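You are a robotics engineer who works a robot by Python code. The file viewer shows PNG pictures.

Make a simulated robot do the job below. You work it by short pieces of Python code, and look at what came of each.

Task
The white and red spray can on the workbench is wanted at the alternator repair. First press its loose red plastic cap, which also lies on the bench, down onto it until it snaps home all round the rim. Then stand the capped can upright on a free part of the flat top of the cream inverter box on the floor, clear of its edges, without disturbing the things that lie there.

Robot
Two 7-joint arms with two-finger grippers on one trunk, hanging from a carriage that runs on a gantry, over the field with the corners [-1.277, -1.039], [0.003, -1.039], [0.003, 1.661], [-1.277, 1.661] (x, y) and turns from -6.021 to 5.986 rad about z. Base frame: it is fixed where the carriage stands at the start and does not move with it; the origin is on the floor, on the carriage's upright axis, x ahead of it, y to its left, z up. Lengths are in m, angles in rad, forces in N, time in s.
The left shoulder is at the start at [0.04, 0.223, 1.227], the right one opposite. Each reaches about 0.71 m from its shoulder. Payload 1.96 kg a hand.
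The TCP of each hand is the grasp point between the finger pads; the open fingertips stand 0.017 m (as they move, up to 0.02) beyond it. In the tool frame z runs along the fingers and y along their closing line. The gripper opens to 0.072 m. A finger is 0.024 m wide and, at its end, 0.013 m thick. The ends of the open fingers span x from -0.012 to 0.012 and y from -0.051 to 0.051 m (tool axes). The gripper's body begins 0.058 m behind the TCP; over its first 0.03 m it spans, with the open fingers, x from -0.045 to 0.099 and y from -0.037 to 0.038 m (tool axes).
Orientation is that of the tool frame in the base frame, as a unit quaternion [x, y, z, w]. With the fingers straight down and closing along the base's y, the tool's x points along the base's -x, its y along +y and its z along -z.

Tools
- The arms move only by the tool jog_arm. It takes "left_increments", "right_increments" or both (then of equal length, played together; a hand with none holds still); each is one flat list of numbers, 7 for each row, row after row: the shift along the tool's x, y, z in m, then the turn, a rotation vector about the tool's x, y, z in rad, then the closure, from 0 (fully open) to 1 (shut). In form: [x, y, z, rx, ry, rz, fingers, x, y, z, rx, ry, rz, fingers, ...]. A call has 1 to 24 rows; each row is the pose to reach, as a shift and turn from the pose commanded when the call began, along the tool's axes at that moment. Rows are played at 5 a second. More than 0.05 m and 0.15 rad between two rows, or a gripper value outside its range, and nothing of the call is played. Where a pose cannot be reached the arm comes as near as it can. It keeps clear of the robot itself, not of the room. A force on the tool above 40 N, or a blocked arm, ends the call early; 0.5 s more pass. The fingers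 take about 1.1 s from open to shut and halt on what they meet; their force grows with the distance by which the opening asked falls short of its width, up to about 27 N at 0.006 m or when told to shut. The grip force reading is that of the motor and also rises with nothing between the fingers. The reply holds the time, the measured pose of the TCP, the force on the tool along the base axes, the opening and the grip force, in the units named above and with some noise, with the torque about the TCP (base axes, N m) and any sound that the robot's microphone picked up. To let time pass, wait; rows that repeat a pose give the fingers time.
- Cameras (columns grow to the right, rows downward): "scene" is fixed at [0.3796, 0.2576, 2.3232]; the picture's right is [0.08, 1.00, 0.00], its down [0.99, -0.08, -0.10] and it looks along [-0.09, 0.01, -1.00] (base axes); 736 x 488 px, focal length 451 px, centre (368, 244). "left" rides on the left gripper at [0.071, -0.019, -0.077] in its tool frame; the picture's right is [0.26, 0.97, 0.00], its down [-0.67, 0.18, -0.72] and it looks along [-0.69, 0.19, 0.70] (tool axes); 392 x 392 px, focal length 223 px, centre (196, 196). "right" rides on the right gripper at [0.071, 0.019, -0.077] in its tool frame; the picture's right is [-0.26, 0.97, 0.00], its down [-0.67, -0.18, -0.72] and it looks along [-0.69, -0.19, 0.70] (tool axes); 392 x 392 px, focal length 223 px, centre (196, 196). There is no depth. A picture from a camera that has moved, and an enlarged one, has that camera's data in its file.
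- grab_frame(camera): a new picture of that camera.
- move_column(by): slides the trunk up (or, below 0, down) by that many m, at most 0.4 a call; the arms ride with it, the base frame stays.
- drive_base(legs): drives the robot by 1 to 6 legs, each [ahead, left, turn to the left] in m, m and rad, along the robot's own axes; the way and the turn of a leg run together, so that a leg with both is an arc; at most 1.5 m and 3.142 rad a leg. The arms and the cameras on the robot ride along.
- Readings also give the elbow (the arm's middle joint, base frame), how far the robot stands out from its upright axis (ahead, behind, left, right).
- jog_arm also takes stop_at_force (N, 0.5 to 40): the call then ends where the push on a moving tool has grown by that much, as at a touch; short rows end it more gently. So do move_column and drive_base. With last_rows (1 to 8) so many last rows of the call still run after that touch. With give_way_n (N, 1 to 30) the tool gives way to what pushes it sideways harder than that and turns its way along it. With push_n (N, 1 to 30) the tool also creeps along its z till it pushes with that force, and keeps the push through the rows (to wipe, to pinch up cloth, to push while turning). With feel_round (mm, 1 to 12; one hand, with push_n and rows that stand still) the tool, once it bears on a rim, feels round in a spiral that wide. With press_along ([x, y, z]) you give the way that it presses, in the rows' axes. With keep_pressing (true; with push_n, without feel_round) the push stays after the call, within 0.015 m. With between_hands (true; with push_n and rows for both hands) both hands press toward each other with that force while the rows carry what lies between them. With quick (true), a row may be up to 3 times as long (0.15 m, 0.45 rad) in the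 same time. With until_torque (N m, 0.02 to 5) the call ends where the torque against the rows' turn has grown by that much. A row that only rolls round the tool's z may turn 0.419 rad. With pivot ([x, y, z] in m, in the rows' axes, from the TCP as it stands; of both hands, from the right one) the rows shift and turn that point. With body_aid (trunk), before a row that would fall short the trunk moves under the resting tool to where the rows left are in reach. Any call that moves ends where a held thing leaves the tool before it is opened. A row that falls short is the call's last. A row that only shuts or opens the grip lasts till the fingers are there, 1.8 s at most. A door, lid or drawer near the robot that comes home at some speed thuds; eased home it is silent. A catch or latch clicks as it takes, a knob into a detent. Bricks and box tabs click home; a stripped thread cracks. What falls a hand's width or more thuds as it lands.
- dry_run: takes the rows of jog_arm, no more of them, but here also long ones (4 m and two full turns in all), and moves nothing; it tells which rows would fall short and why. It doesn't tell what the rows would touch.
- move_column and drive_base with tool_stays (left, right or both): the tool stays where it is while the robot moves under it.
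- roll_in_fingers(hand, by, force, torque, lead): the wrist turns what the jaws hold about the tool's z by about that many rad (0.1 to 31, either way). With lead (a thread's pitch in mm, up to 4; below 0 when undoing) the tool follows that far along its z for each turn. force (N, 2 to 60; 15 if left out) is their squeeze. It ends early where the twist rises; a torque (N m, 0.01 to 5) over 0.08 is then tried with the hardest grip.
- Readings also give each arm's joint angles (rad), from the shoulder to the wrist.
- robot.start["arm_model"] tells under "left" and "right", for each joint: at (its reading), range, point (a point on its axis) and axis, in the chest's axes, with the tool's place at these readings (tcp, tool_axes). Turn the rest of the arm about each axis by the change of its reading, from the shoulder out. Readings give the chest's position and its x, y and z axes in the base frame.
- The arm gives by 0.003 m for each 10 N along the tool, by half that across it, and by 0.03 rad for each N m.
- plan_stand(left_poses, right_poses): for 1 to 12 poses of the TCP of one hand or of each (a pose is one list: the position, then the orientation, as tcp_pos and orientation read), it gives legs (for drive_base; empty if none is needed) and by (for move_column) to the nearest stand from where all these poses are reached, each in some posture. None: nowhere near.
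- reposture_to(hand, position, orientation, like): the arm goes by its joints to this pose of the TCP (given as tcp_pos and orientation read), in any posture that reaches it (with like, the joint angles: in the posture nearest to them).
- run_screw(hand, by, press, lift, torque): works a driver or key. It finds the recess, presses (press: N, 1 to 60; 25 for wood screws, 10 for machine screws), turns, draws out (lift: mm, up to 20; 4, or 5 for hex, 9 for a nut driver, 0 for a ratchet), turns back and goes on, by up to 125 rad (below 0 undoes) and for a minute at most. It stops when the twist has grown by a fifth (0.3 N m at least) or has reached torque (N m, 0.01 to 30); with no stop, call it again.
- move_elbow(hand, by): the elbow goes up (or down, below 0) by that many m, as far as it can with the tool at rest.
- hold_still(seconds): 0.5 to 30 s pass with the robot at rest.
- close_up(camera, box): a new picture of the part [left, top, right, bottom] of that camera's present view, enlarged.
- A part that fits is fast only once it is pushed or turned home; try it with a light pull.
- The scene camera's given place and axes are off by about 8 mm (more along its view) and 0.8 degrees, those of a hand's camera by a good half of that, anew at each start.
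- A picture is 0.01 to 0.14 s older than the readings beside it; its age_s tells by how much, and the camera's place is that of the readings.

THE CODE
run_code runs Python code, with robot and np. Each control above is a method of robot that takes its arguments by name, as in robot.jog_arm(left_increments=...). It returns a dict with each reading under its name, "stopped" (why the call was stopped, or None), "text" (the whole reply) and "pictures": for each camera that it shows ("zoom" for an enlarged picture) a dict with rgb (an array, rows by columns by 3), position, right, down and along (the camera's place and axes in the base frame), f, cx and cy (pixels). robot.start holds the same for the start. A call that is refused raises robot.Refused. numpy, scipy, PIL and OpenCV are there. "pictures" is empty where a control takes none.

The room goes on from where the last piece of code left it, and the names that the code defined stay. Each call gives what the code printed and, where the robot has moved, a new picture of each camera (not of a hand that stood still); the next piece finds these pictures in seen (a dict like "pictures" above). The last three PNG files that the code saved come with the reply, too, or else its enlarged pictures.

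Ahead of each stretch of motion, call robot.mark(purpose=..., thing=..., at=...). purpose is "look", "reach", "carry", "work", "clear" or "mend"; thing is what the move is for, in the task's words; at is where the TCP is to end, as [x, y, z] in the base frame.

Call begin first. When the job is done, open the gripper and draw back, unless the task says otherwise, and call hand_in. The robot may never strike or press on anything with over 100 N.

Request:
begin()

```text
The code runs in /workdir/runs/start0.
t: 0.0
left_tcp_pos: [0.3593, 0.0796, 1.224]
left_orientation: [0.0, 1.0, 0.0, 0.0]
left_ft_force: [-0.4, 0.0, -1.0]
left_wrist_torque: [0.01, -0.02, 0.02]
left_grip_width: 0.0721
left_finger_force: 0.1
left_joint angles: [2.864, 0.003, 0.6, 1.71, 0.417, -1.171, 0.194]
left_elbow: [0.1322, 0.2095, 1.4706]
right_tcp_pos: [0.3687, -0.2805, 1.1935]
right_orientation: [0.0, 1.0, 0.0, 0.0]
right_ft_force: [-0.3, -0.3, 0.1]
right_wrist_torque: [-0.02, -0.01, 0.0]
right_grip_width: 0.0717
right_finger_force: 0.0
right_joint angles: [2.932, 0.215, 0.061, 1.855, 0.454, -1.04, -0.382]
right_elbow: [0.1186, -0.2751, 1.4729]
trunk travel left (down, up): [-0.55, 0.29]
robot x, y, heading: [0.0006, 0.0002, 0.004]
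stands out: [0.414, 0.094, 0.284, 0.332]
chest position: [-0.0002, -0.0011, 1.2269]
chest axes: [[1.0, 0.0, 0.0], [0.0, 1.0, 0.0], [0.0, 0.0, 1.0]]
at 0 s; pictures: scene, right, left
```

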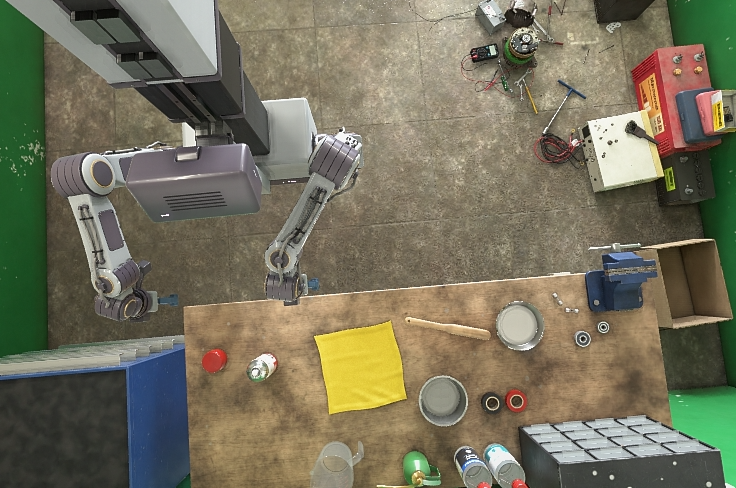

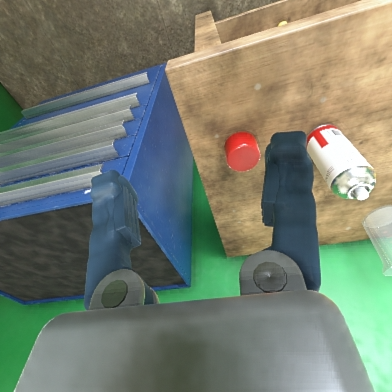

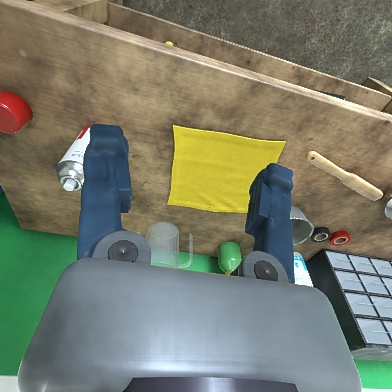

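```python
import numpy as np, json
from PIL import Image
print(robot.start.keys())
print(robot.start["arm_model"])
for k,p in robot.start["pictures"].items():
    print(k,{a:b for a,b in p.items() if a!='rgb'})
z1=robot.close_up(camera="scene",box=[180,320,300,400])
z2=robot.close_up(camera="scene",box=[560,90,700,210])
z3=robot.close_up(camera="right",box=[210,90,392,230])
print(z1['text'])
print({a:b for a,b in z1['pictures']['zoom'].items() if a!='rgb'}, z1['pictures']['zoom']['rgb'].shape)
```

```text
dict_keys(['stopped', 'text', 't', 'left_tcp_pos', 'left_orientation', 'left_ft_force', 'left_wrist_torque', 'left_grip_width', 'left_finger_force', 'left_joint angles', 'left_elbow', 'right_tcp_pos', 'right_orientation', 'right_ft_force', 'right_wrist_torque', 'right_grip_width', 'right_finger_force', 'right_joint angles', 'right_elbow', 'trunk travel left (down, up)', 'robot x, y, heading', 'stands out', 'chest position', 'chest axes', 'pictures', 'arm_model'])
{'left': {'at': [2.86426, 0.00419, 0.59987, 1.71095, 0.41766, -1.17094, 0.19303], 'range': [[-1.15192, 2.96706], [-0.40143, 2.56563], [-2.56563, 2.56563], [0.03491, 2.51327], [-1.46608, 1.46608], [-2.00713, 2.00713], [-3.00197, 3.00197]], 'point': [[0.04, 0.1579, 0.0], [0.04, 0.2227, 0.0], [0.0614, 0.223, 0.0752], [0.1334, 0.2081, 0.2444], [0.2967, 0.0919, 0.1974], [0.3594, 0.0796, 0.1704], [0.3594, 0.0796, 0.1154]], 'axis': [[0.0, -1.0, 0.0], [-0.9618, 0.0, 0.2737], [-0.2737, -0.0042, -0.9618], [0.542, 0.8254, -0.1579], [0.382, -0.0746, 0.9211], [-0.1918, -0.9814, 0.0], [0.0, 0.0, 1.0]], 'slides': [False, False, False, False, False, False, False], 'tcp': [0.3594, 0.0796, -0.0026], 'tool_axes': [[-1.0, 0.0, 0.0], [0.0, 1.0, 0.0], [0.0, 0.0, -1.0]]}, 'right': {'at': [2.93233, 0.2152, 0.06178, 1.85598, 0.45344,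 -1.03952, -0.3817], 'range': [[-1.15192, 2.96706], [-0.40143, 2.56563], [-2.56563, 2.56563], [0.03491, 2.51327], [-1.46608, 1.46608], [-2.00713, 2.00713], [-3.00197, 3.00197]], 'point': [[0.04, -0.1579, 0.0], [0.04, -0.2227, 0.0], [0.0559, -0.2394, 0.0747], [0.1201, -0.2766, 0.2436], [0.3131, -0.2578, 0.1747], [0.3687, -0.2801, 0.1395], [0.3687, -0.2801, 0.0845]], 'axis': [[0.0, -1.0, 0.0], [0.9782, 0.0, -0.2078], [0.203, -0.2135, 0.9556], [-0.0161, 0.9751, 0.2213], [-0.4702, 0.1879, -0.8623], [-0.372, -0.9282, 0.0006], [0.0001, -0.0007, -1.0]], 'slides': [False, False, False, False, False, False, False], 'tcp': [0.3687, -0.2802, -0.0335], 'tool_axes': [[-1.0, -0.0005, -0.0001], [-0.0005, 1.0, -0.0007], [0.0001, -0.0007, -1.0]]}}
scene {'position': array([0.3796, 0.2576, 2.3232]), 'right': array([0.0823, 0.9966, 0.    ]), 'down': array([ 0.9921, -0.082 , -0.0952]), 'along': array([-0.0949,  0.0078, -0.9955]), 'f': 451.3, 'cx': 368.0, 'cy': 244.0, 'age_s': 0.021}
right {'position': array([ 0.2971, -0.2614,  1.2692]), 'right': array([ 0.2611,  0.9653, -0.0014]), 'down': array([ 0.674 , -0.1812,  0.7162]), 'along': array([ 0.6911, -0.1879, -0.6979]), 'f': 222.7, 'cx': 196.0, 'cy': 196.0, 'age_s': 0.025}
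left {'position': array([0.2886, 0.0611, 1.3013]), 'right': array([-0.2629,  0.9649,  0.0024]), 'down': array([0.6747, 0.182 , 0.7153]), 'along': array([ 0.6897,  0.1896, -0.6988]), 'f': 222.7, 'cx': 196.0, 'cy': 196.0, 'age_s': 0.025}
6.10 times; it has an f, cx and cy of its own
{'position': array([0.3796, 0.2576, 2.3232]), 'right': array([0.0823, 0.9966, 0.    ]), 'down': array([ 0.9921, -0.082 , -0.0952]), 'along': array([-0.0949,  0.0078, -0.9955]), 'f': 2752.9, 'cx': 1148.8, 'cy': -463.6, 'age_s': 0.021} (488, 736, 3)
at 0 s; pictures: 002_zoom.png, 003_zoom.png, 004_zoom.png
```

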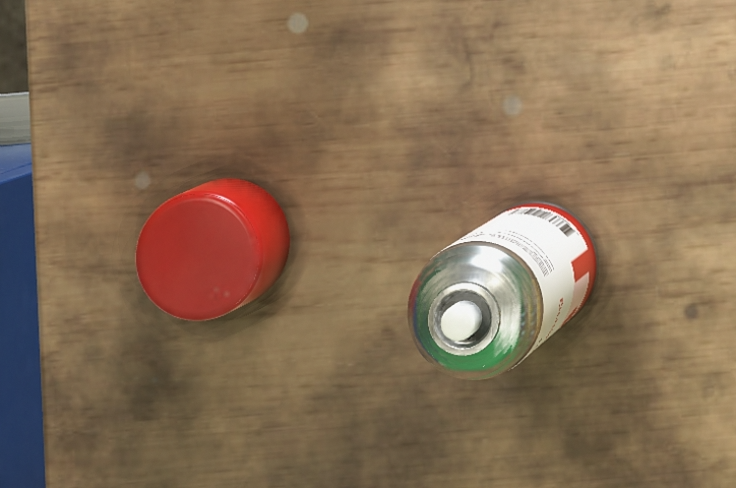

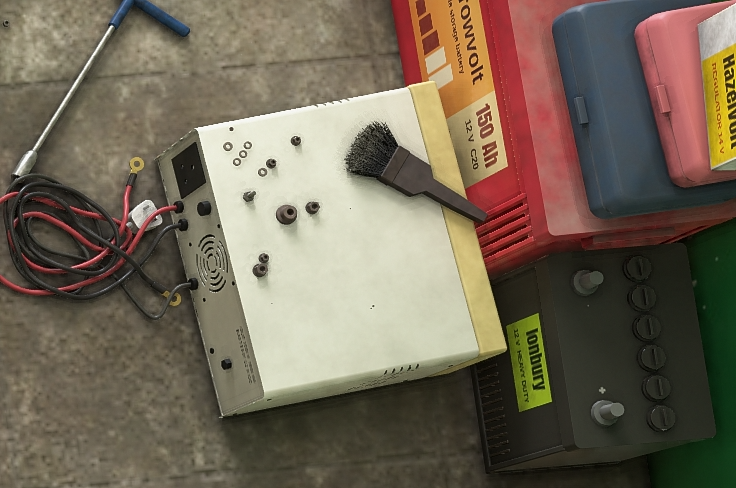

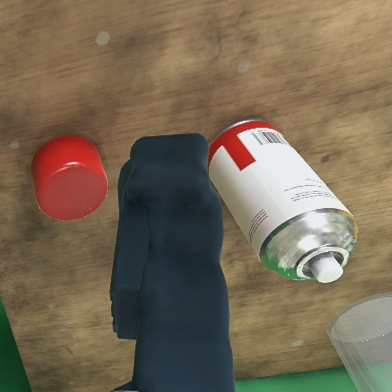

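```python
from scipy.spatial.transform import Rotation as R
def ray(p,u,v):
    d=p['along']+p['right']*(u-p['cx'])/p['f']+p['down']*(v-p['cy'])/p['f']
    return np.array(p['position']), d/np.linalg.norm(d)
def proj(p,X):
    d=np.asarray(X)-p['position']
    z=d@p['along']
    return np.stack([p['cx']+p['f']*(d@p['right'])/z, p['cy']+p['f']*(d@p['down'])/z],-1)
def tri(rs):
    A=np.zeros((3,3));b=np.zeros(3)
    for o,d in rs:
        M=np.eye(3)-np.outer(d,d);A+=M;b+=M@o
    X=np.linalg.solve(A,b)
    return X,[np.linalg.norm(np.cross(X-o,d)) for o,d in rs]
def onz(p,u,v,z):
    o,d=ray(p,u,v);return o+d*(z-o[2])/d[2]
Zs=z1['pictures']['zoom'];Zbox=z2['pictures']['zoom']
a=robot.close_up(camera="right",box=[210,118,276,184])['pictures']['zoom']
b=robot.close_up(camera="right",box=[295,115,390,210])['pictures']['zoom']
c=robot.close_up(camera="left",box=[0,80,120,200])['pictures']['zoom']
Zr_cap,Zr_can,Zl=a,b,c
for n,p in (('a',a),('b',b),('c',c)):
    Image.fromarray(p['rgb']).resize((784,784),Image.LANCZOS).save(f'{n}.png')
```

```text
at 0 s; pictures: a.png, b.png, c.png
```

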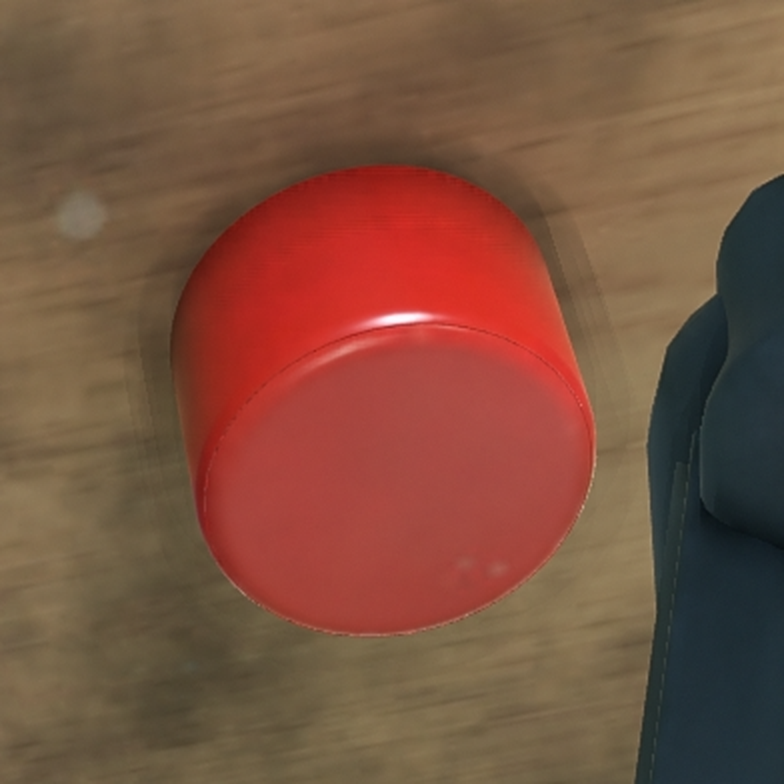

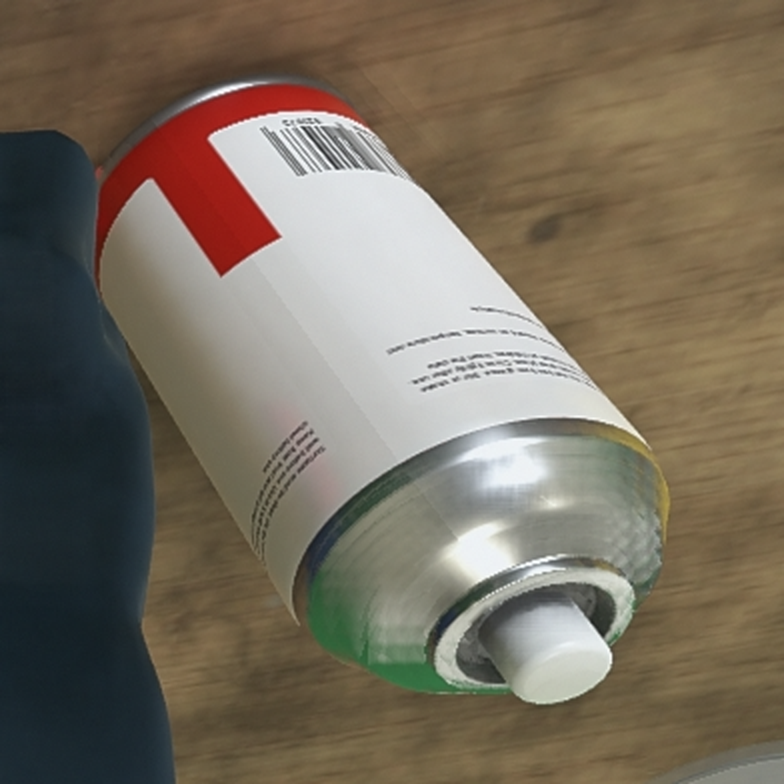

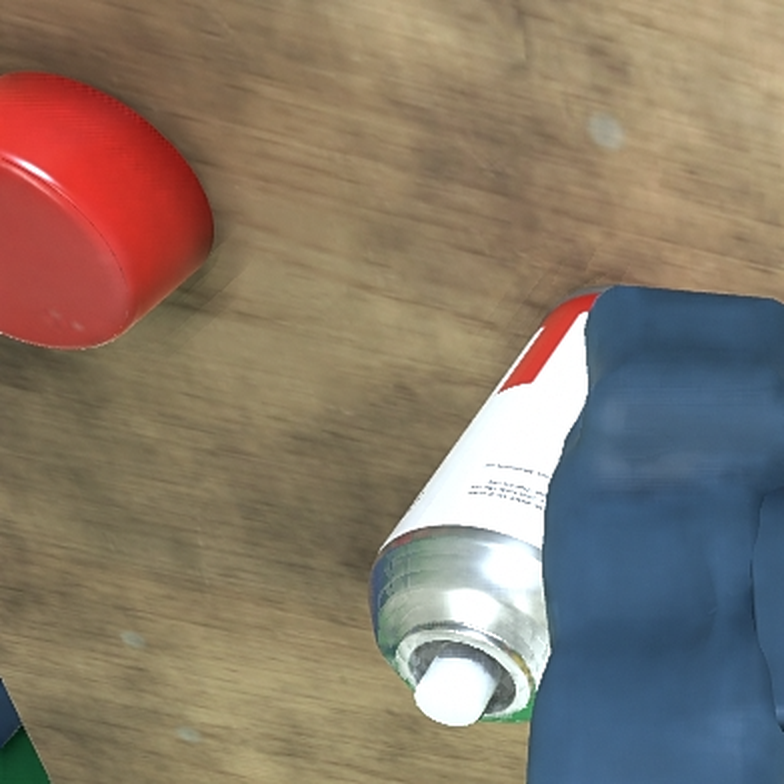

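```python
Zr=z3['pictures']['zoom']
def T(*obs):
    rs=[ray(*o) for o in obs]
    X,e=tri(rs);print(np.round(X,4),np.round(e,4))
    if len(rs)==3:
        for i,j in((0,1),(0,2),(1,2)):
            X2,e2=tri([rs[i],rs[j]]);print('   ',i,j,np.round(X2,4),np.round(e2,4))
    return X
print('nozzle');T((Zs,460,323),(Zr_can,565/2,668/2),(Zl,451/2,697/2))
print('capmark');T((Zs,226,293),(Zr_cap,498/2,570/2),(Zl,78/2,326/2))
print('spot');T((Zs,513,104),(Zr,244,66),(Zl,302,65))
print('spot2');T((Zs,298,22),(Zr,102,37))
print('spot3');T((Zs,142,181),(Zr_cap,40.5,107.5))
S0=robot.start['pictures']
for k in S0: Image.fromarray(S0[k]['rgb']).resize((S0[k]['rgb'].shape[1]*2,S0[k]['rgb'].shape[0]*2),Image.LANCZOS).save(f's_{k}.png')
```

```text
nozzle
[ 0.5937 -0.0779  1.0304] [0.0018 0.0045 0.003 ]
    0 1 [ 0.5934 -0.0787  1.0335] [0.0028 0.0028]
    0 2 [ 0.5925 -0.0774  1.0279] [0.0006 0.0006]
    1 2 [ 0.5968 -0.078   1.0286] [0.0035 0.0035]
capmark
[ 0.5899 -0.2237  0.9138] [0.0031 0.0046 0.0032]
    0 1 [ 0.5876 -0.2244  0.9195] [0.003 0.003]
    0 2 [ 0.5877 -0.2217  0.914 ] [0.002 0.002]
    1 2 [ 0.5965 -0.2255  0.9078] [0.0026 0.0026]
spot
[ 0.5118 -0.085   0.8695] [0.0024 0.0029 0.0015]
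    0 1 [ 0.5112 -0.086   0.8717] [0.0024 0.0024]
    0 2 [ 0.5092 -0.083   0.8739] [0.001 0.001]
    1 2 [ 0.5149 -0.0849  0.8661] [0.0014 0.0014]
spot2
[ 0.4599 -0.1963  0.8675] [0.0021 0.0021]
spot3
[ 0.5341 -0.2811  0.8709] [0.0026 0.0026]
at 0 s; pictures: s_scene.png, s_right.png, s_left.png
```

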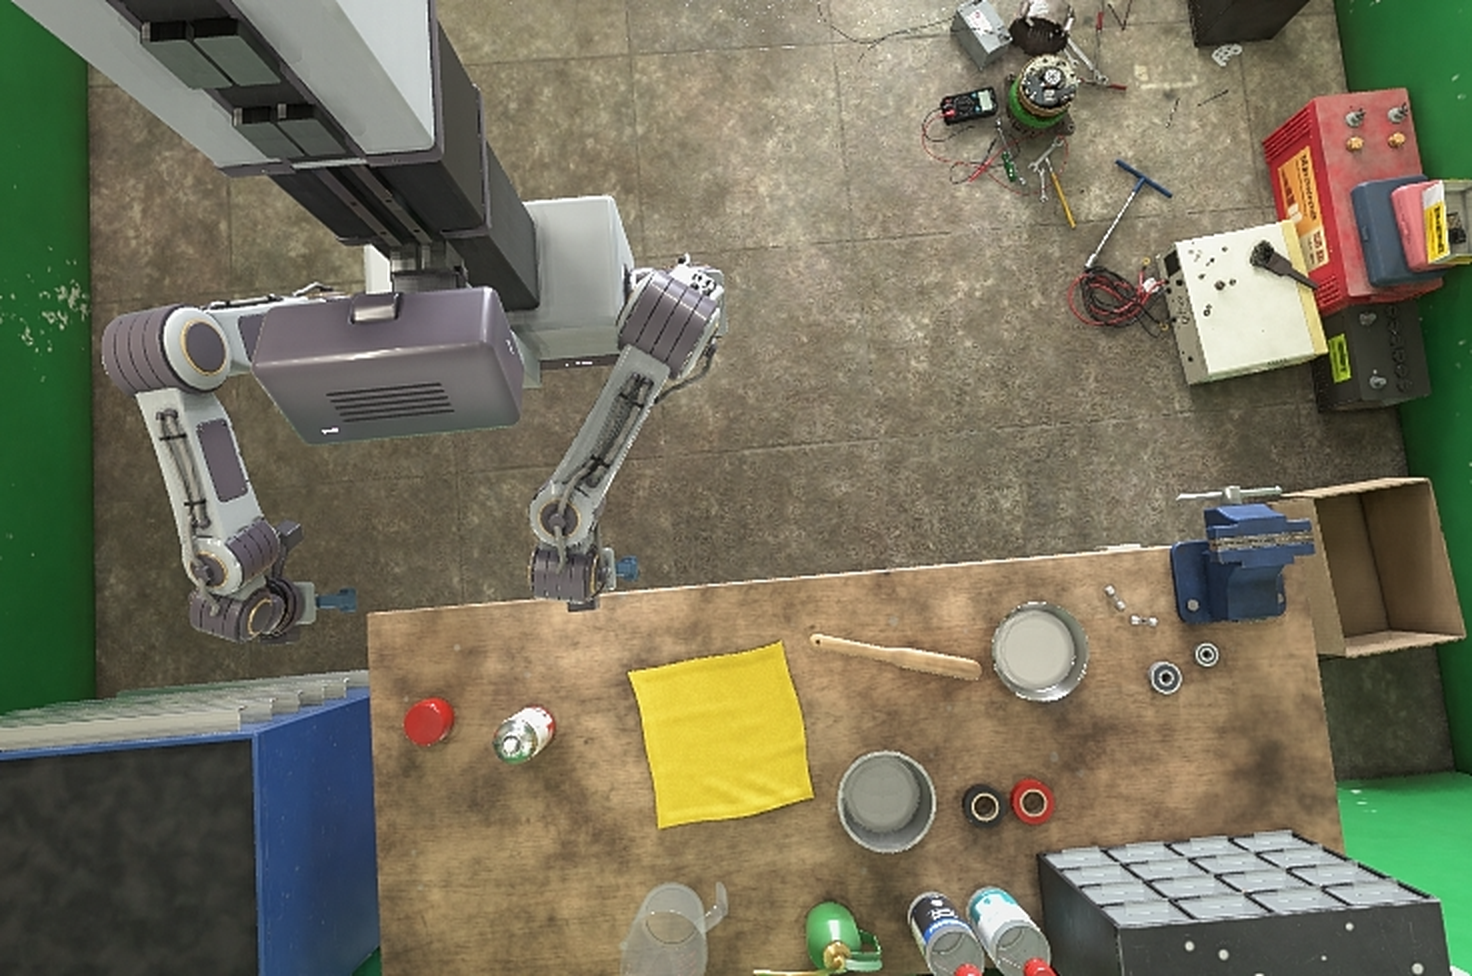

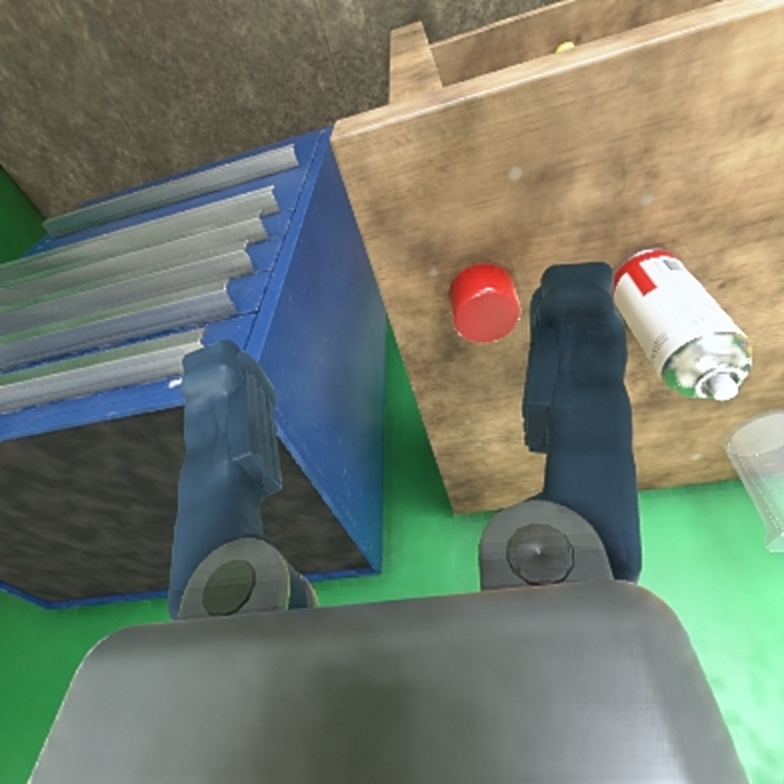

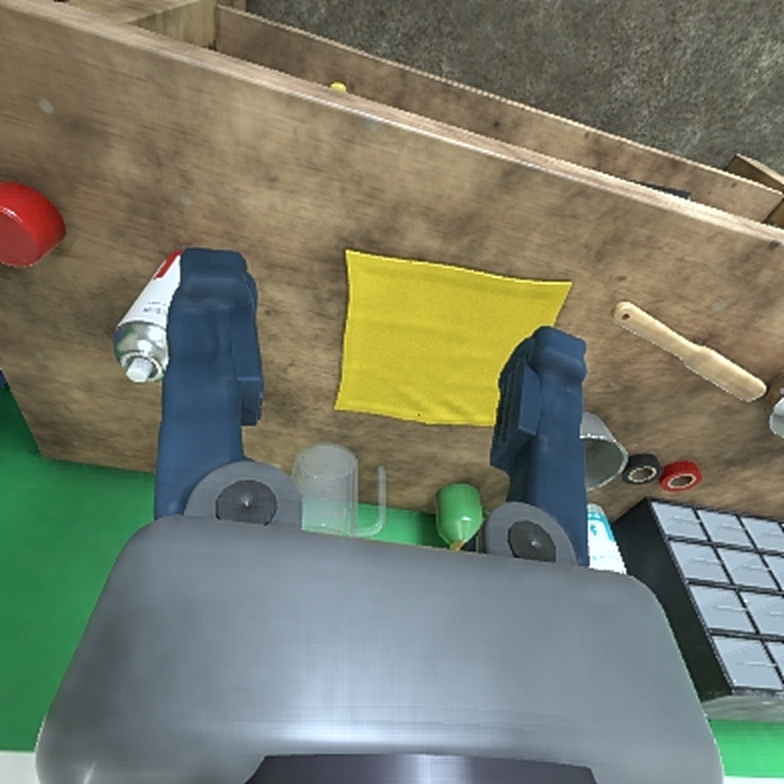

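```python
import cv2
from scipy.optimize import least_squares
from scipy.spatial import ConvexHull
def redmask(rgb):
    f=rgb.astype(float);return (f[...,0]>1.75*f[...,1])&(f[...,0]>1.75*f[...,2])&(f[...,0]>70)
def contour(mask,seed):
    m=cv2.morphologyEx(mask.astype(np.uint8),cv2.MORPH_CLOSE,np.ones((5,5),np.uint8))
    cs,_=cv2.findContours(m,cv2.RETR_EXTERNAL,cv2.CHAIN_APPROX_NONE)
    c=max(cs,key=lambda c:cv2.pointPolygonTest(c,seed,True))[:,0,:].astype(float)+0.5
    H,W=mask.shape
    return c[(c[:,0]>2)&(c[:,0]<W-2)&(c[:,1]>2)&(c[:,1]<H-2)]
th=np.linspace(0,2*np.pi,120,endpoint=False)
def ring(x,y,z,r): return np.stack([x+r*np.cos(th),y+r*np.sin(th),np.full_like(th,z)],-1)
def hulldist(P2,pts):
    h=ConvexHull(P2);return (pts@h.equations[:,:2].T+h.equations[:,2]).max(1)
def cappts(x,y,z0,h,r,rt=None,b=0.003):
    rt=r if rt is None else rt
    return np.vstack([ring(x,y,z0,r),ring(x,y,z0+h-b,rt),ring(x,y,z0+h-0.3*b,rt-0.3*b),ring(x,y,z0+h,rt-b)])
for p,seed in((Zs,(200,250)),(Zr_cap,(200,200))):
    c=contour(redmask(p['rgb']),seed)
    f=lambda v:hulldist(proj(p,cappts(v[0],v[1],0.87,v[2],v[3],v[4])),c)
    s=least_squares(f,[0.575,-0.235,0.044,0.032,0.031],x_scale=0.01,loss='soft_l1');print(np.round(s.x,4),np.std(s.fun))
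    f=lambda v:hulldist(proj(p,cappts(v[0],v[1],0.87,v[2],v[3])),c)
    s=least_squares(f,[0.575,-0.235,0.044,0.032],x_scale=0.01,loss='soft_l1');print(np.round(s.x,4),np.std(s.fun))
# box
for top,bot in (((197,127),(157,157)),((263,398),(220,417))):
    B=onz(Zbox,*bot,0.01);o,d=ray(Zbox,*top)
    X,e=tri([(o,d),(B,np.array([0,0,1.]))]);print('box corner',B,X,e)
for uv in ((197,127),(409,87),(435,81),(506,350),(479,357),(263,398)):
    print(uv,np.round(onz(Zbox,*uv,0.19),3))
# arm model
AM=robot.start['arm_model']
def fk(hand,q,allpts=False):
    m=AM[hand];Rm=np.eye(3);t=np.zeros(3);pts=[]
    for i in range(7):
        a=np.array(m['axis'][i]);a/=np.linalg.norm(a);p=np.array(m['point'][i])
        pts.append(Rm@p+t)
        Ri=R.from_rotvec(a*(q[i]-m['at'][i])).as_matrix()
        t=t+Rm@(p-Ri@p);Rm=Rm@Ri
    P=Rm@np.array(m['tcp'])+t;Q=Rm@np.array(m['tool_axes']).T
    return (P,Q,np.array(pts)) if allpts else (P,Q)
print(fk('right',robot.start['right_joint angles'],True))
```

```text
[ 0.567  -0.2363  0.0459  0.0319  0.0318] 0.5061207081651066
[ 0.567  -0.2362  0.046   0.0319] 0.5081758955579999
[ 0.5719 -0.2407  0.0455  0.0326  0.0323] 0.6667444391205997
[ 0.5717 -0.2407  0.0457  0.0324] 0.6757723330033683
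box corner [-0.35943096  1.43134526  0.01      ] [-0.35935207  1.43139492  0.11676836] [np.float64(9.320843683797845e-05), np.float64(9.320843683788017e-05)]
box corner [-0.01248756  1.46834685  0.01      ] [-0.01300113  1.46818005  0.11656243] [np.float64(0.0005399747986693819), np.float64(0.0005399747986692658)]
(197, 127) [-0.335  1.392  0.19 ]
(409, 87) [-0.363  1.653  0.19 ]
(435, 81) [-0.368  1.685  0.19 ]
(506, 350) [-0.034  1.722  0.19 ]
(479, 357) [-0.028  1.689  0.19 ]
(263, 398) [-0.     1.428  0.19 ]
(array([ 0.36879691, -0.28054349, -0.03340522]), array([[-9.99999948e-01,  6.03767588e-04,  7.19037459e-06],
       [ 6.03828594e-04,  9.99999557e-01, -1.12306520e-03],
       [-8.21851622e-06, -1.12301079e-03, -9.99999619e-01]]), array([[ 0.04      , -0.1579    ,  0.        ],
       [ 0.04      , -0.2227    ,  0.        ],
       [ 0.05592534, -0.23938472,  0.07469801],
       [ 0.12018302, -0.27657012,  0.2435793 ],
       [ 0.31323185, -0.25797112,  0.17476159],
       [ 0.36881293, -0.28037032,  0.13959472],
       [ 0.36880788, -0.28039358,  0.08459472]]))
at 0 s; pictures: none, as the robot has not moved
```

```python
FR=robot.close_up(camera="right",box=[75,100,335,360])['pictures']['zoom']
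FL=robot.close_up(camera="left",box=[60,100,320,360])['pictures']['zoom']
for n,p in (('a',FR),('b',FL)):
    im=np.clip((p['rgb']/255.)**0.6*255,0,255).astype(np.uint8)
    Image.fromarray(im).resize((1176,1176),Image.LANCZOS).save(f'{n}.png')
```

```text
at 0 s; pictures: a.png, b.png
```

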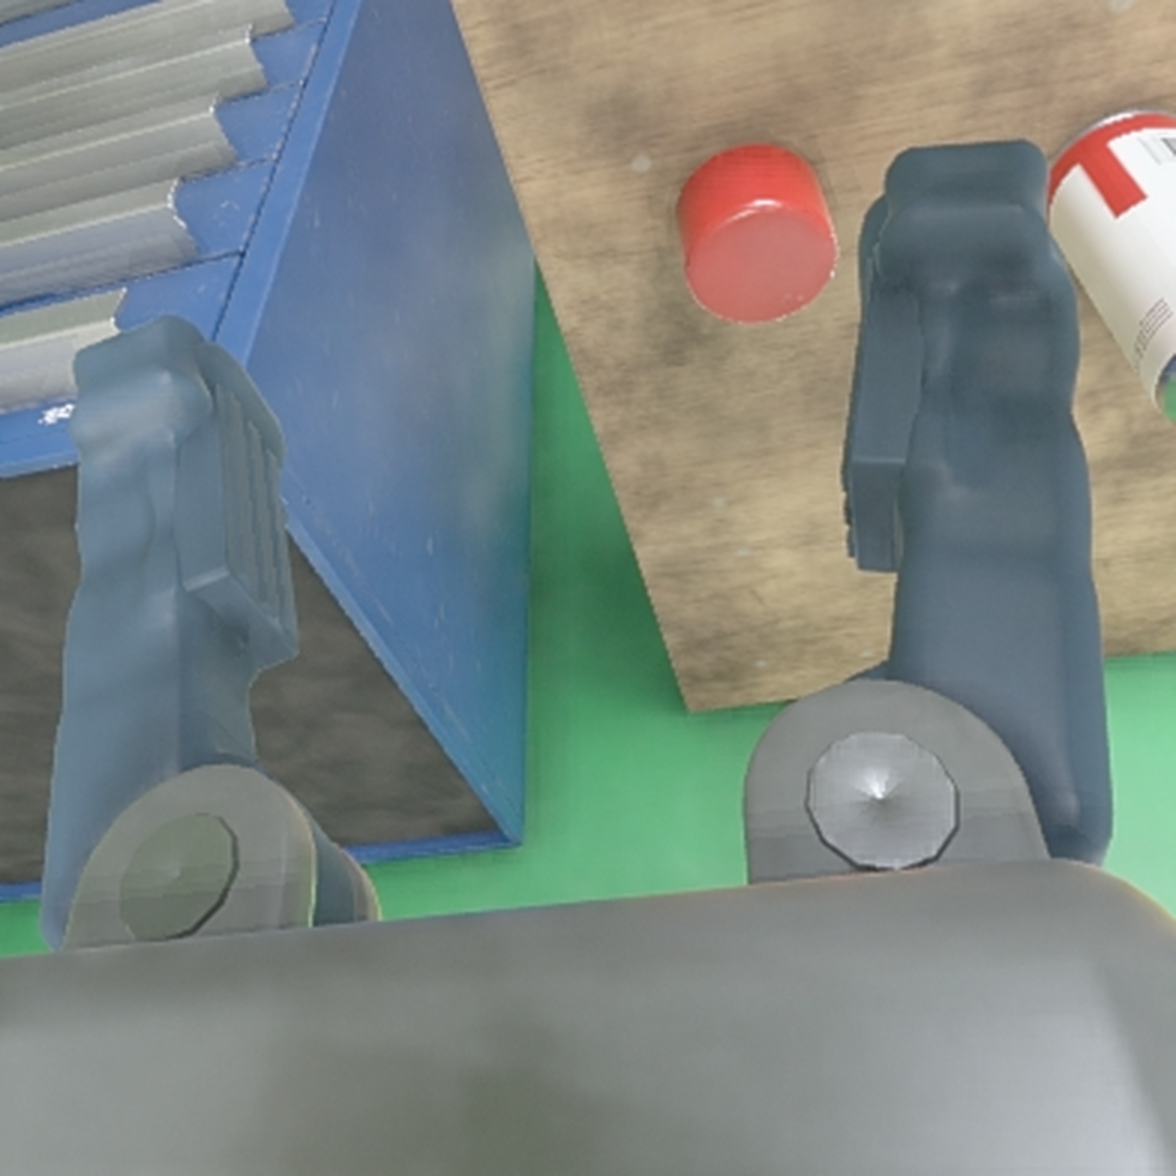

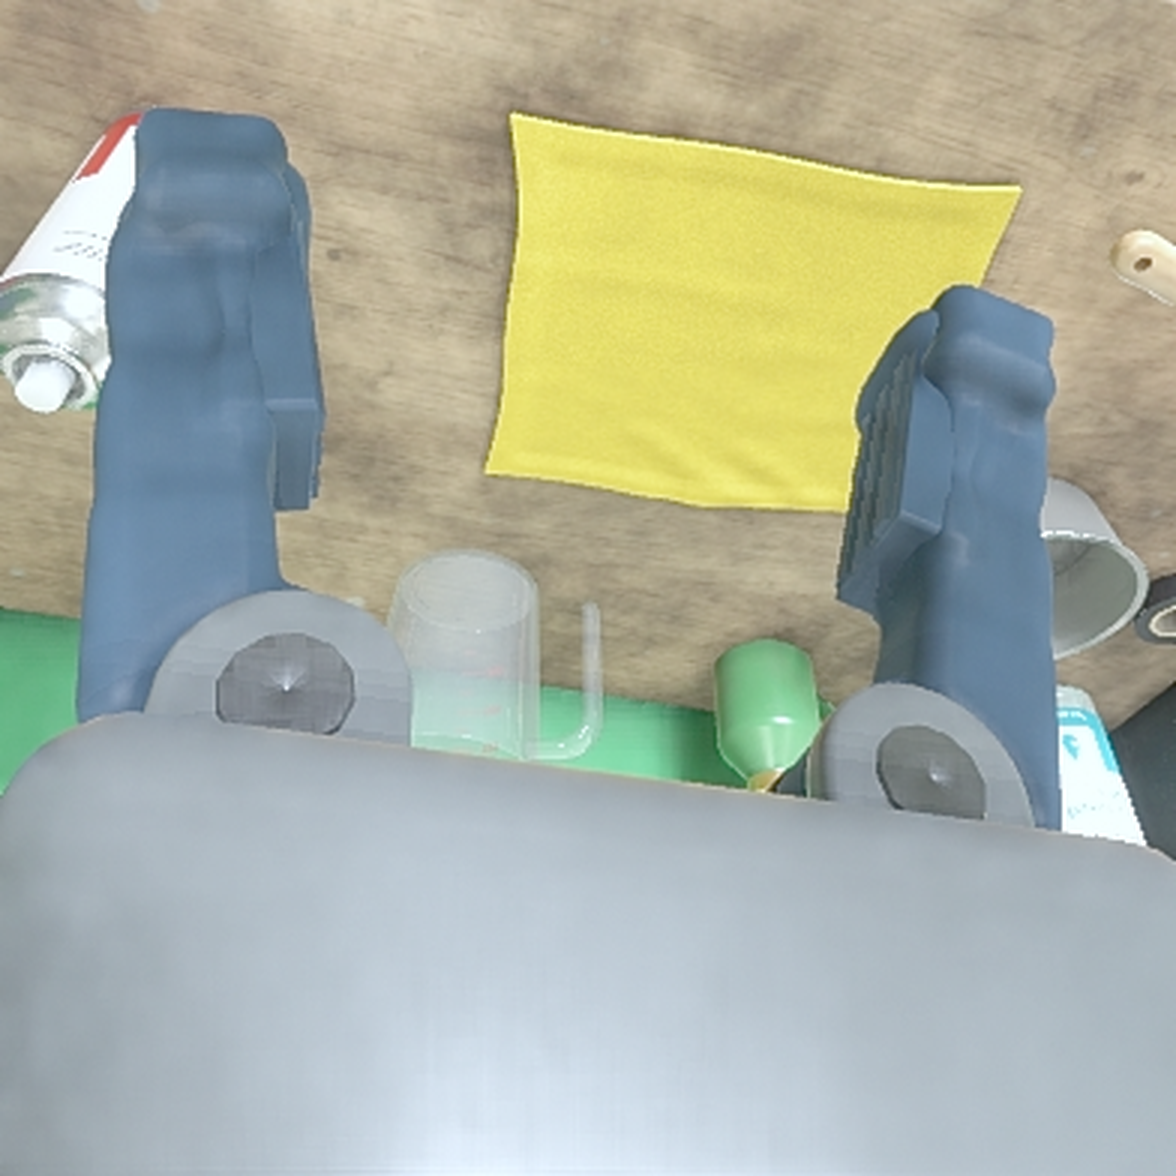

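```python
def totool(p,pos,quat):
    Q=R.from_quat(quat).as_matrix();o=dict(p)
    o['position']=Q.T@(p['position']-np.array(pos))
    for k in('right','down','along'):o[k]=Q.T@p[k]
    return o
st=robot.start
FRt=totool(FR,st['right_tcp_pos'],st['right_orientation']);FLt=totool(FL,st['left_tcp_pos'],st['left_orientation'])
def sym(p,a,b,name):
    o1,d1=ray(p,a[0]/3,a[1]/3);o2,d2=ray(p,b[0]/3,b[1]/3)
    M=np.array([1,-1,1.]);X,e=tri([(o1*M,d1*M),(o2,d2)]);print(name,np.round(X,4),np.round(e,4))
sym(FRt,(172,874),(879,797),'R hinge');sym(FLt,(287,686),(936,777),'L hinge')
sym(FRt,(226,573),(853,461),'R pad near back corner');sym(FLt,(320,399),(903,516),'L pad near back corner')
sym(FRt,(297,655),(855,567),'R pad far back corner');sym(FLt,(312,506),(838,597),'L pad far back')
sym(FRt,(165,316),(905,149),'R tip');sym(FLt,(265,117),(955,286),'L tip')
sym(FRt,(314,890),(746,800),'R knuckle');sym(FLt,(412,705),(815,775),'L knuckle')
def chestT(x,y,h,z): return R.from_euler('z',h).as_matrix(),np.array([x,y,z])
def ik(hand,P,Q,base,q0=None,n=12,seed=0):
    Rb,tb=chestT(*base);Pl=Rb.T@(np.array(P)-tb);Ql=Rb.T@Q
    rg=np.array(AM[hand]['range']);rng=np.random.default_rng(seed);out=[]
    for k in range(n):
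        qi=np.array(q0 if (q0 is not None and k==0) else (AM[hand]['at'] if k==0 else rng.uniform(rg[:,0],rg[:,1])))
        qi=np.clip(qi,rg[:,0]+.031,rg[:,1]-.031)
        def f(q):
            p,r=fk(hand,q);return np.r_[(p-Pl),0.2*R.from_matrix(r@Ql.T).as_rotvec(),1e-3*(q-qi)]
        s=least_squares(f,qi,bounds=(rg[:,0]+.03,rg[:,1]-.03),max_nfev=60)
        out.append((np.linalg.norm(s.fun[:6]),s.x))
    return out
def ori(yaw,tilt,roll=0):
    # fingers lean from straight down toward heading yaw by tilt
    return (R.from_euler('z',yaw)*R.from_euler('y',-tilt)*R.from_quat([0,1,0,0])*R.from_euler('z',roll)).as_matrix()
print(np.round(ori(0,np.pi/2),2))
def pose(P,Q): return list(map(float,P))+list(map(float,R.from_matrix(Q).as_quat()))
capP=np.array([0.571,-0.239,0.895]);canP=np.array([0.595,-0.078,0.97])
print(robot.plan_stand(right_poses=[pose(capP,ori(0,0)),pose(canP+[0,0,0.13],ori(0,0)),pose(canP+[0,0,0.04],ori(0,0))])['text'])
for yaw in(-0.3,-0.6):
  for roll in (0,np.pi):
    try:print(yaw,roll,robot.plan_stand(left_poses=[pose(canP,ori(yaw,1.25,roll))],right_poses=[pose(capP,ori(0,0)),pose(canP+[0,0,0.13],ori(0,0)),pose(canP+[0,0,0.04],ori(0,0))])['text'])
    except Exception as e:print(e)
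```

```text
R hinge [ 0.0121  0.0229 -0.05  ] [0. 0.]
L hinge [ 0.0076  0.0238 -0.0427] [0.0002 0.0002]
R pad near back corner [ 0.0097  0.027  -0.0226] [0.0002 0.0002]
L pad near back corner [ 0.0078  0.0269 -0.0166] [0.0004 0.0004]
R pad far back corner [-0.0036  0.0264 -0.023 ] [0.0001 0.0001]
L pad far back [-0.0067  0.0268 -0.0162] [0.0002 0.0002]
R tip [0.0162 0.0384 0.0085] [0.0001 0.0001]
L tip [0.0115 0.0395 0.0183] [0.0004 0.0004]
R knuckle [ 0.0077  0.015  -0.0488] [0.0013 0.0013]
L knuckle [ 0.0048  0.0154 -0.0419] [0.0006 0.0006]
[[-0.  0.  1.]
 [ 0.  1.  0.]
 [-1.  0. -0.]]
legs: [[0.0, 0.0, 1.047]]
by: 0.0
-0.3 0 legs: None
by: None
-0.3 3.141592653589793 legs: None
by: None
-0.6 0 legs: None
by: None
-0.6 3.141592653589793 legs: None
by: None
at 0 s; pictures: scene
```

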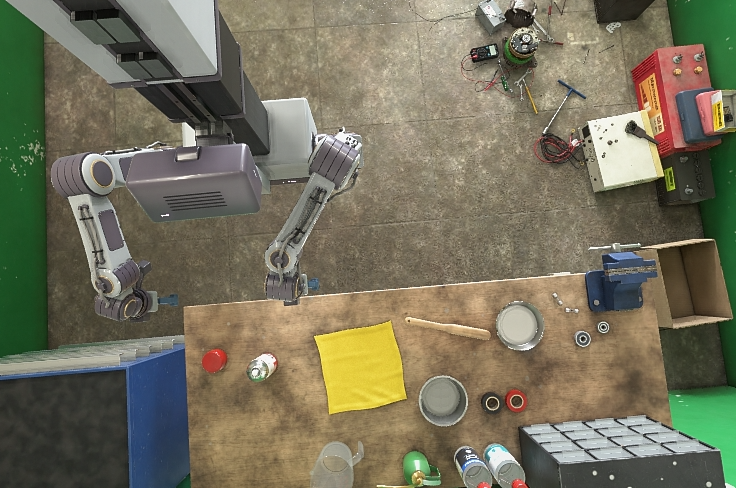

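```python
from scipy.spatial.transform import Slerp
def rows_from(P0,Q0,poses):
    out=[]
    for P,Q,g in poses:
        out+=list(Q0.T@(np.array(P)-P0))+list(R.from_matrix(Q0.T@Q).as_rotvec())+[g]
    return [float(x) for x in out]
def tochest(P,Q,base):
    Rb,tb=chestT(*base);return Rb.T@(np.array(P)-tb)+[0,0,1.227],Rb.T@Q
P0=np.array(st['right_tcp_pos']);Q0=R.from_quat(st['right_orientation']).as_matrix()
def seqtest(base,yaw,roll,yaw2,roll2,base2,yaw3,show=True):
    Qd=ori(yaw,0,roll);Qs=ori(yaw2,1.22,roll2);Qp=ori(yaw3,1.22,roll2)
    W=[(capP+[0,0,0.12],Qd,base),(capP+[0,0,0.015],Qd,base),(capP+[0,0,0.19],Qd,base),(canP+[0,0,0.115],Qd,base),(canP+[0,0,0.06],Qd,base),(canP+[0,0,0.11],Qd,base),
       (canP-0.07*Qs[:,2],Qs,base),(canP,Qs,base),(canP+[0,0,0.06],Qs,base),(np.array([-0.13,1.59,0.32]),Qp,base2),(np.array([-0.13,1.59,0.215]),Qp,base2),(np.array([-0.13,1.59,0.215])-0.08*Qp[:,2],Qp,base2)]
    ps=[(*tochest(P,Q,b),0.) for P,Q,b in W]
    r=robot.dry_run(right_increments=rows_from(P0,Q0,ps))
    print(r['text'][:900]);return r
r=seqtest((0,0,0.8,1.227),0.3,0,0.3,0,(-0.3,1.12,1.57,0.68),1.57)
print(r.keys())
r=seqtest((0,0,0.8,1.227),0.3,np.pi,0.3,np.pi,(-0.3,1.12,1.57,0.68),1.57)
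```

```text
every row is in reach
dict_keys(['stopped', 'text', 'every row is in reach', 'pictures'])
right hand would fall short: row 7 (row 7: joint 5, 7 at its end (1 is at the shoulder); short by 0.043 m and 0.646 rad; another posture of the arm reaches the last pose; with body_aid the robot looks for a place from which the rows are in reach)
at 0 s; pictures: scene
```

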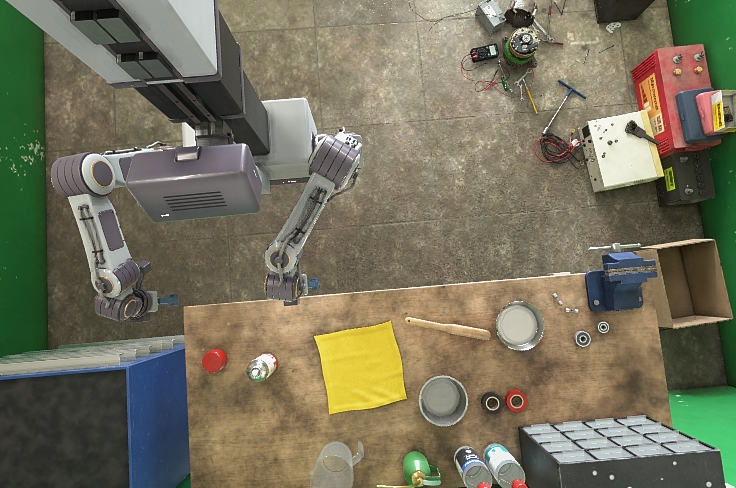

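```python
g=robot.close_up(camera="scene",box=[85,240,205,330])['pictures']['zoom']
Image.fromarray(g['rgb']).resize((1472,976),Image.LANCZOS).save('a.png')
from PIL import ImageDraw
def overlay(p,rings,name,sc=2,pts=()):
    im=Image.fromarray(p['rgb']).resize((p['rgb'].shape[1]*sc,p['rgb'].shape[0]*sc),Image.LANCZOS);d=ImageDraw.Draw(im)
    for rg in rings:
        for u,v in proj(p,rg)*sc: d.ellipse([u-.8,v-.8,u+.8,v+.8],fill=(0,255,255))
    for X in pts:
        u,v=proj(p,X)*sc;d.line([u-6,v,u+6,v],fill=(255,0,255));d.line([u,v-6,u,v+6],fill=(255,0,255))
    im.save(name)
# can fit in right camera zoom (2x px)
rim=np.array([(297,585),(320,537),(370,484),(430,445),(490,423),(545,418),(600,426),(645,445),(668,490),(666,540)])/2
sides=np.array([(110,305),(160,395),(225,505),(290,612),(400,165),(470,245),(560,345),(630,425)])/2
base=np.array([(130,138),(180,100),(230,80),(270,76),(320,84),(355,106)])/2
def ringdist(p,rg,pts): return hulldist(proj(p,rg),pts)
def f(v):
    x,y,r,zr,zn=v
    return np.r_[ringdist(Zr_can,ring(x,y,zr,r+0.0005),rim),hulldist(proj(Zr_can,np.vstack([ring(x,y,0.87,r),ring(x,y,zr,r)])),sides),ringdist(Zr_can,ring(x,y,0.871,r+0.0003),base),proj(Zr_can,[x,y,zn])-np.array([565,668])/2]
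s=least_squares(f,[0.595,-0.078,0.0325,0.99,1.03],x_scale=0.01);print(s.x,np.round(s.fun,1))
x,y,r_,zr,zn=s.x
overlay(Zr_can,[ring(x,y,0.87,r_),ring(x,y,zr,r_)],'b.png',pts=[[x,y,zn]])
overlay(Zs,[ring(x,y,0.87,r_),ring(x,y,zr,r_)],'c.png',pts=[[x,y,zn]])
```

```text
[ 0.59821919 -0.07959755  0.03271152  1.00006598  1.03235374] [-1.5 -0.9  1.2  3.1  3.3  0.8 -2.2 -2.5 -1.5  5.2 -1.5  0.3  0.9  0.8
 -0.9 -1.  -0.3 -0.4 -0.5  0.5  0.7 -0.4 -0.6  1.  -1.7  1.2]
at 0 s; pictures: a.png, b.png, c.png
```

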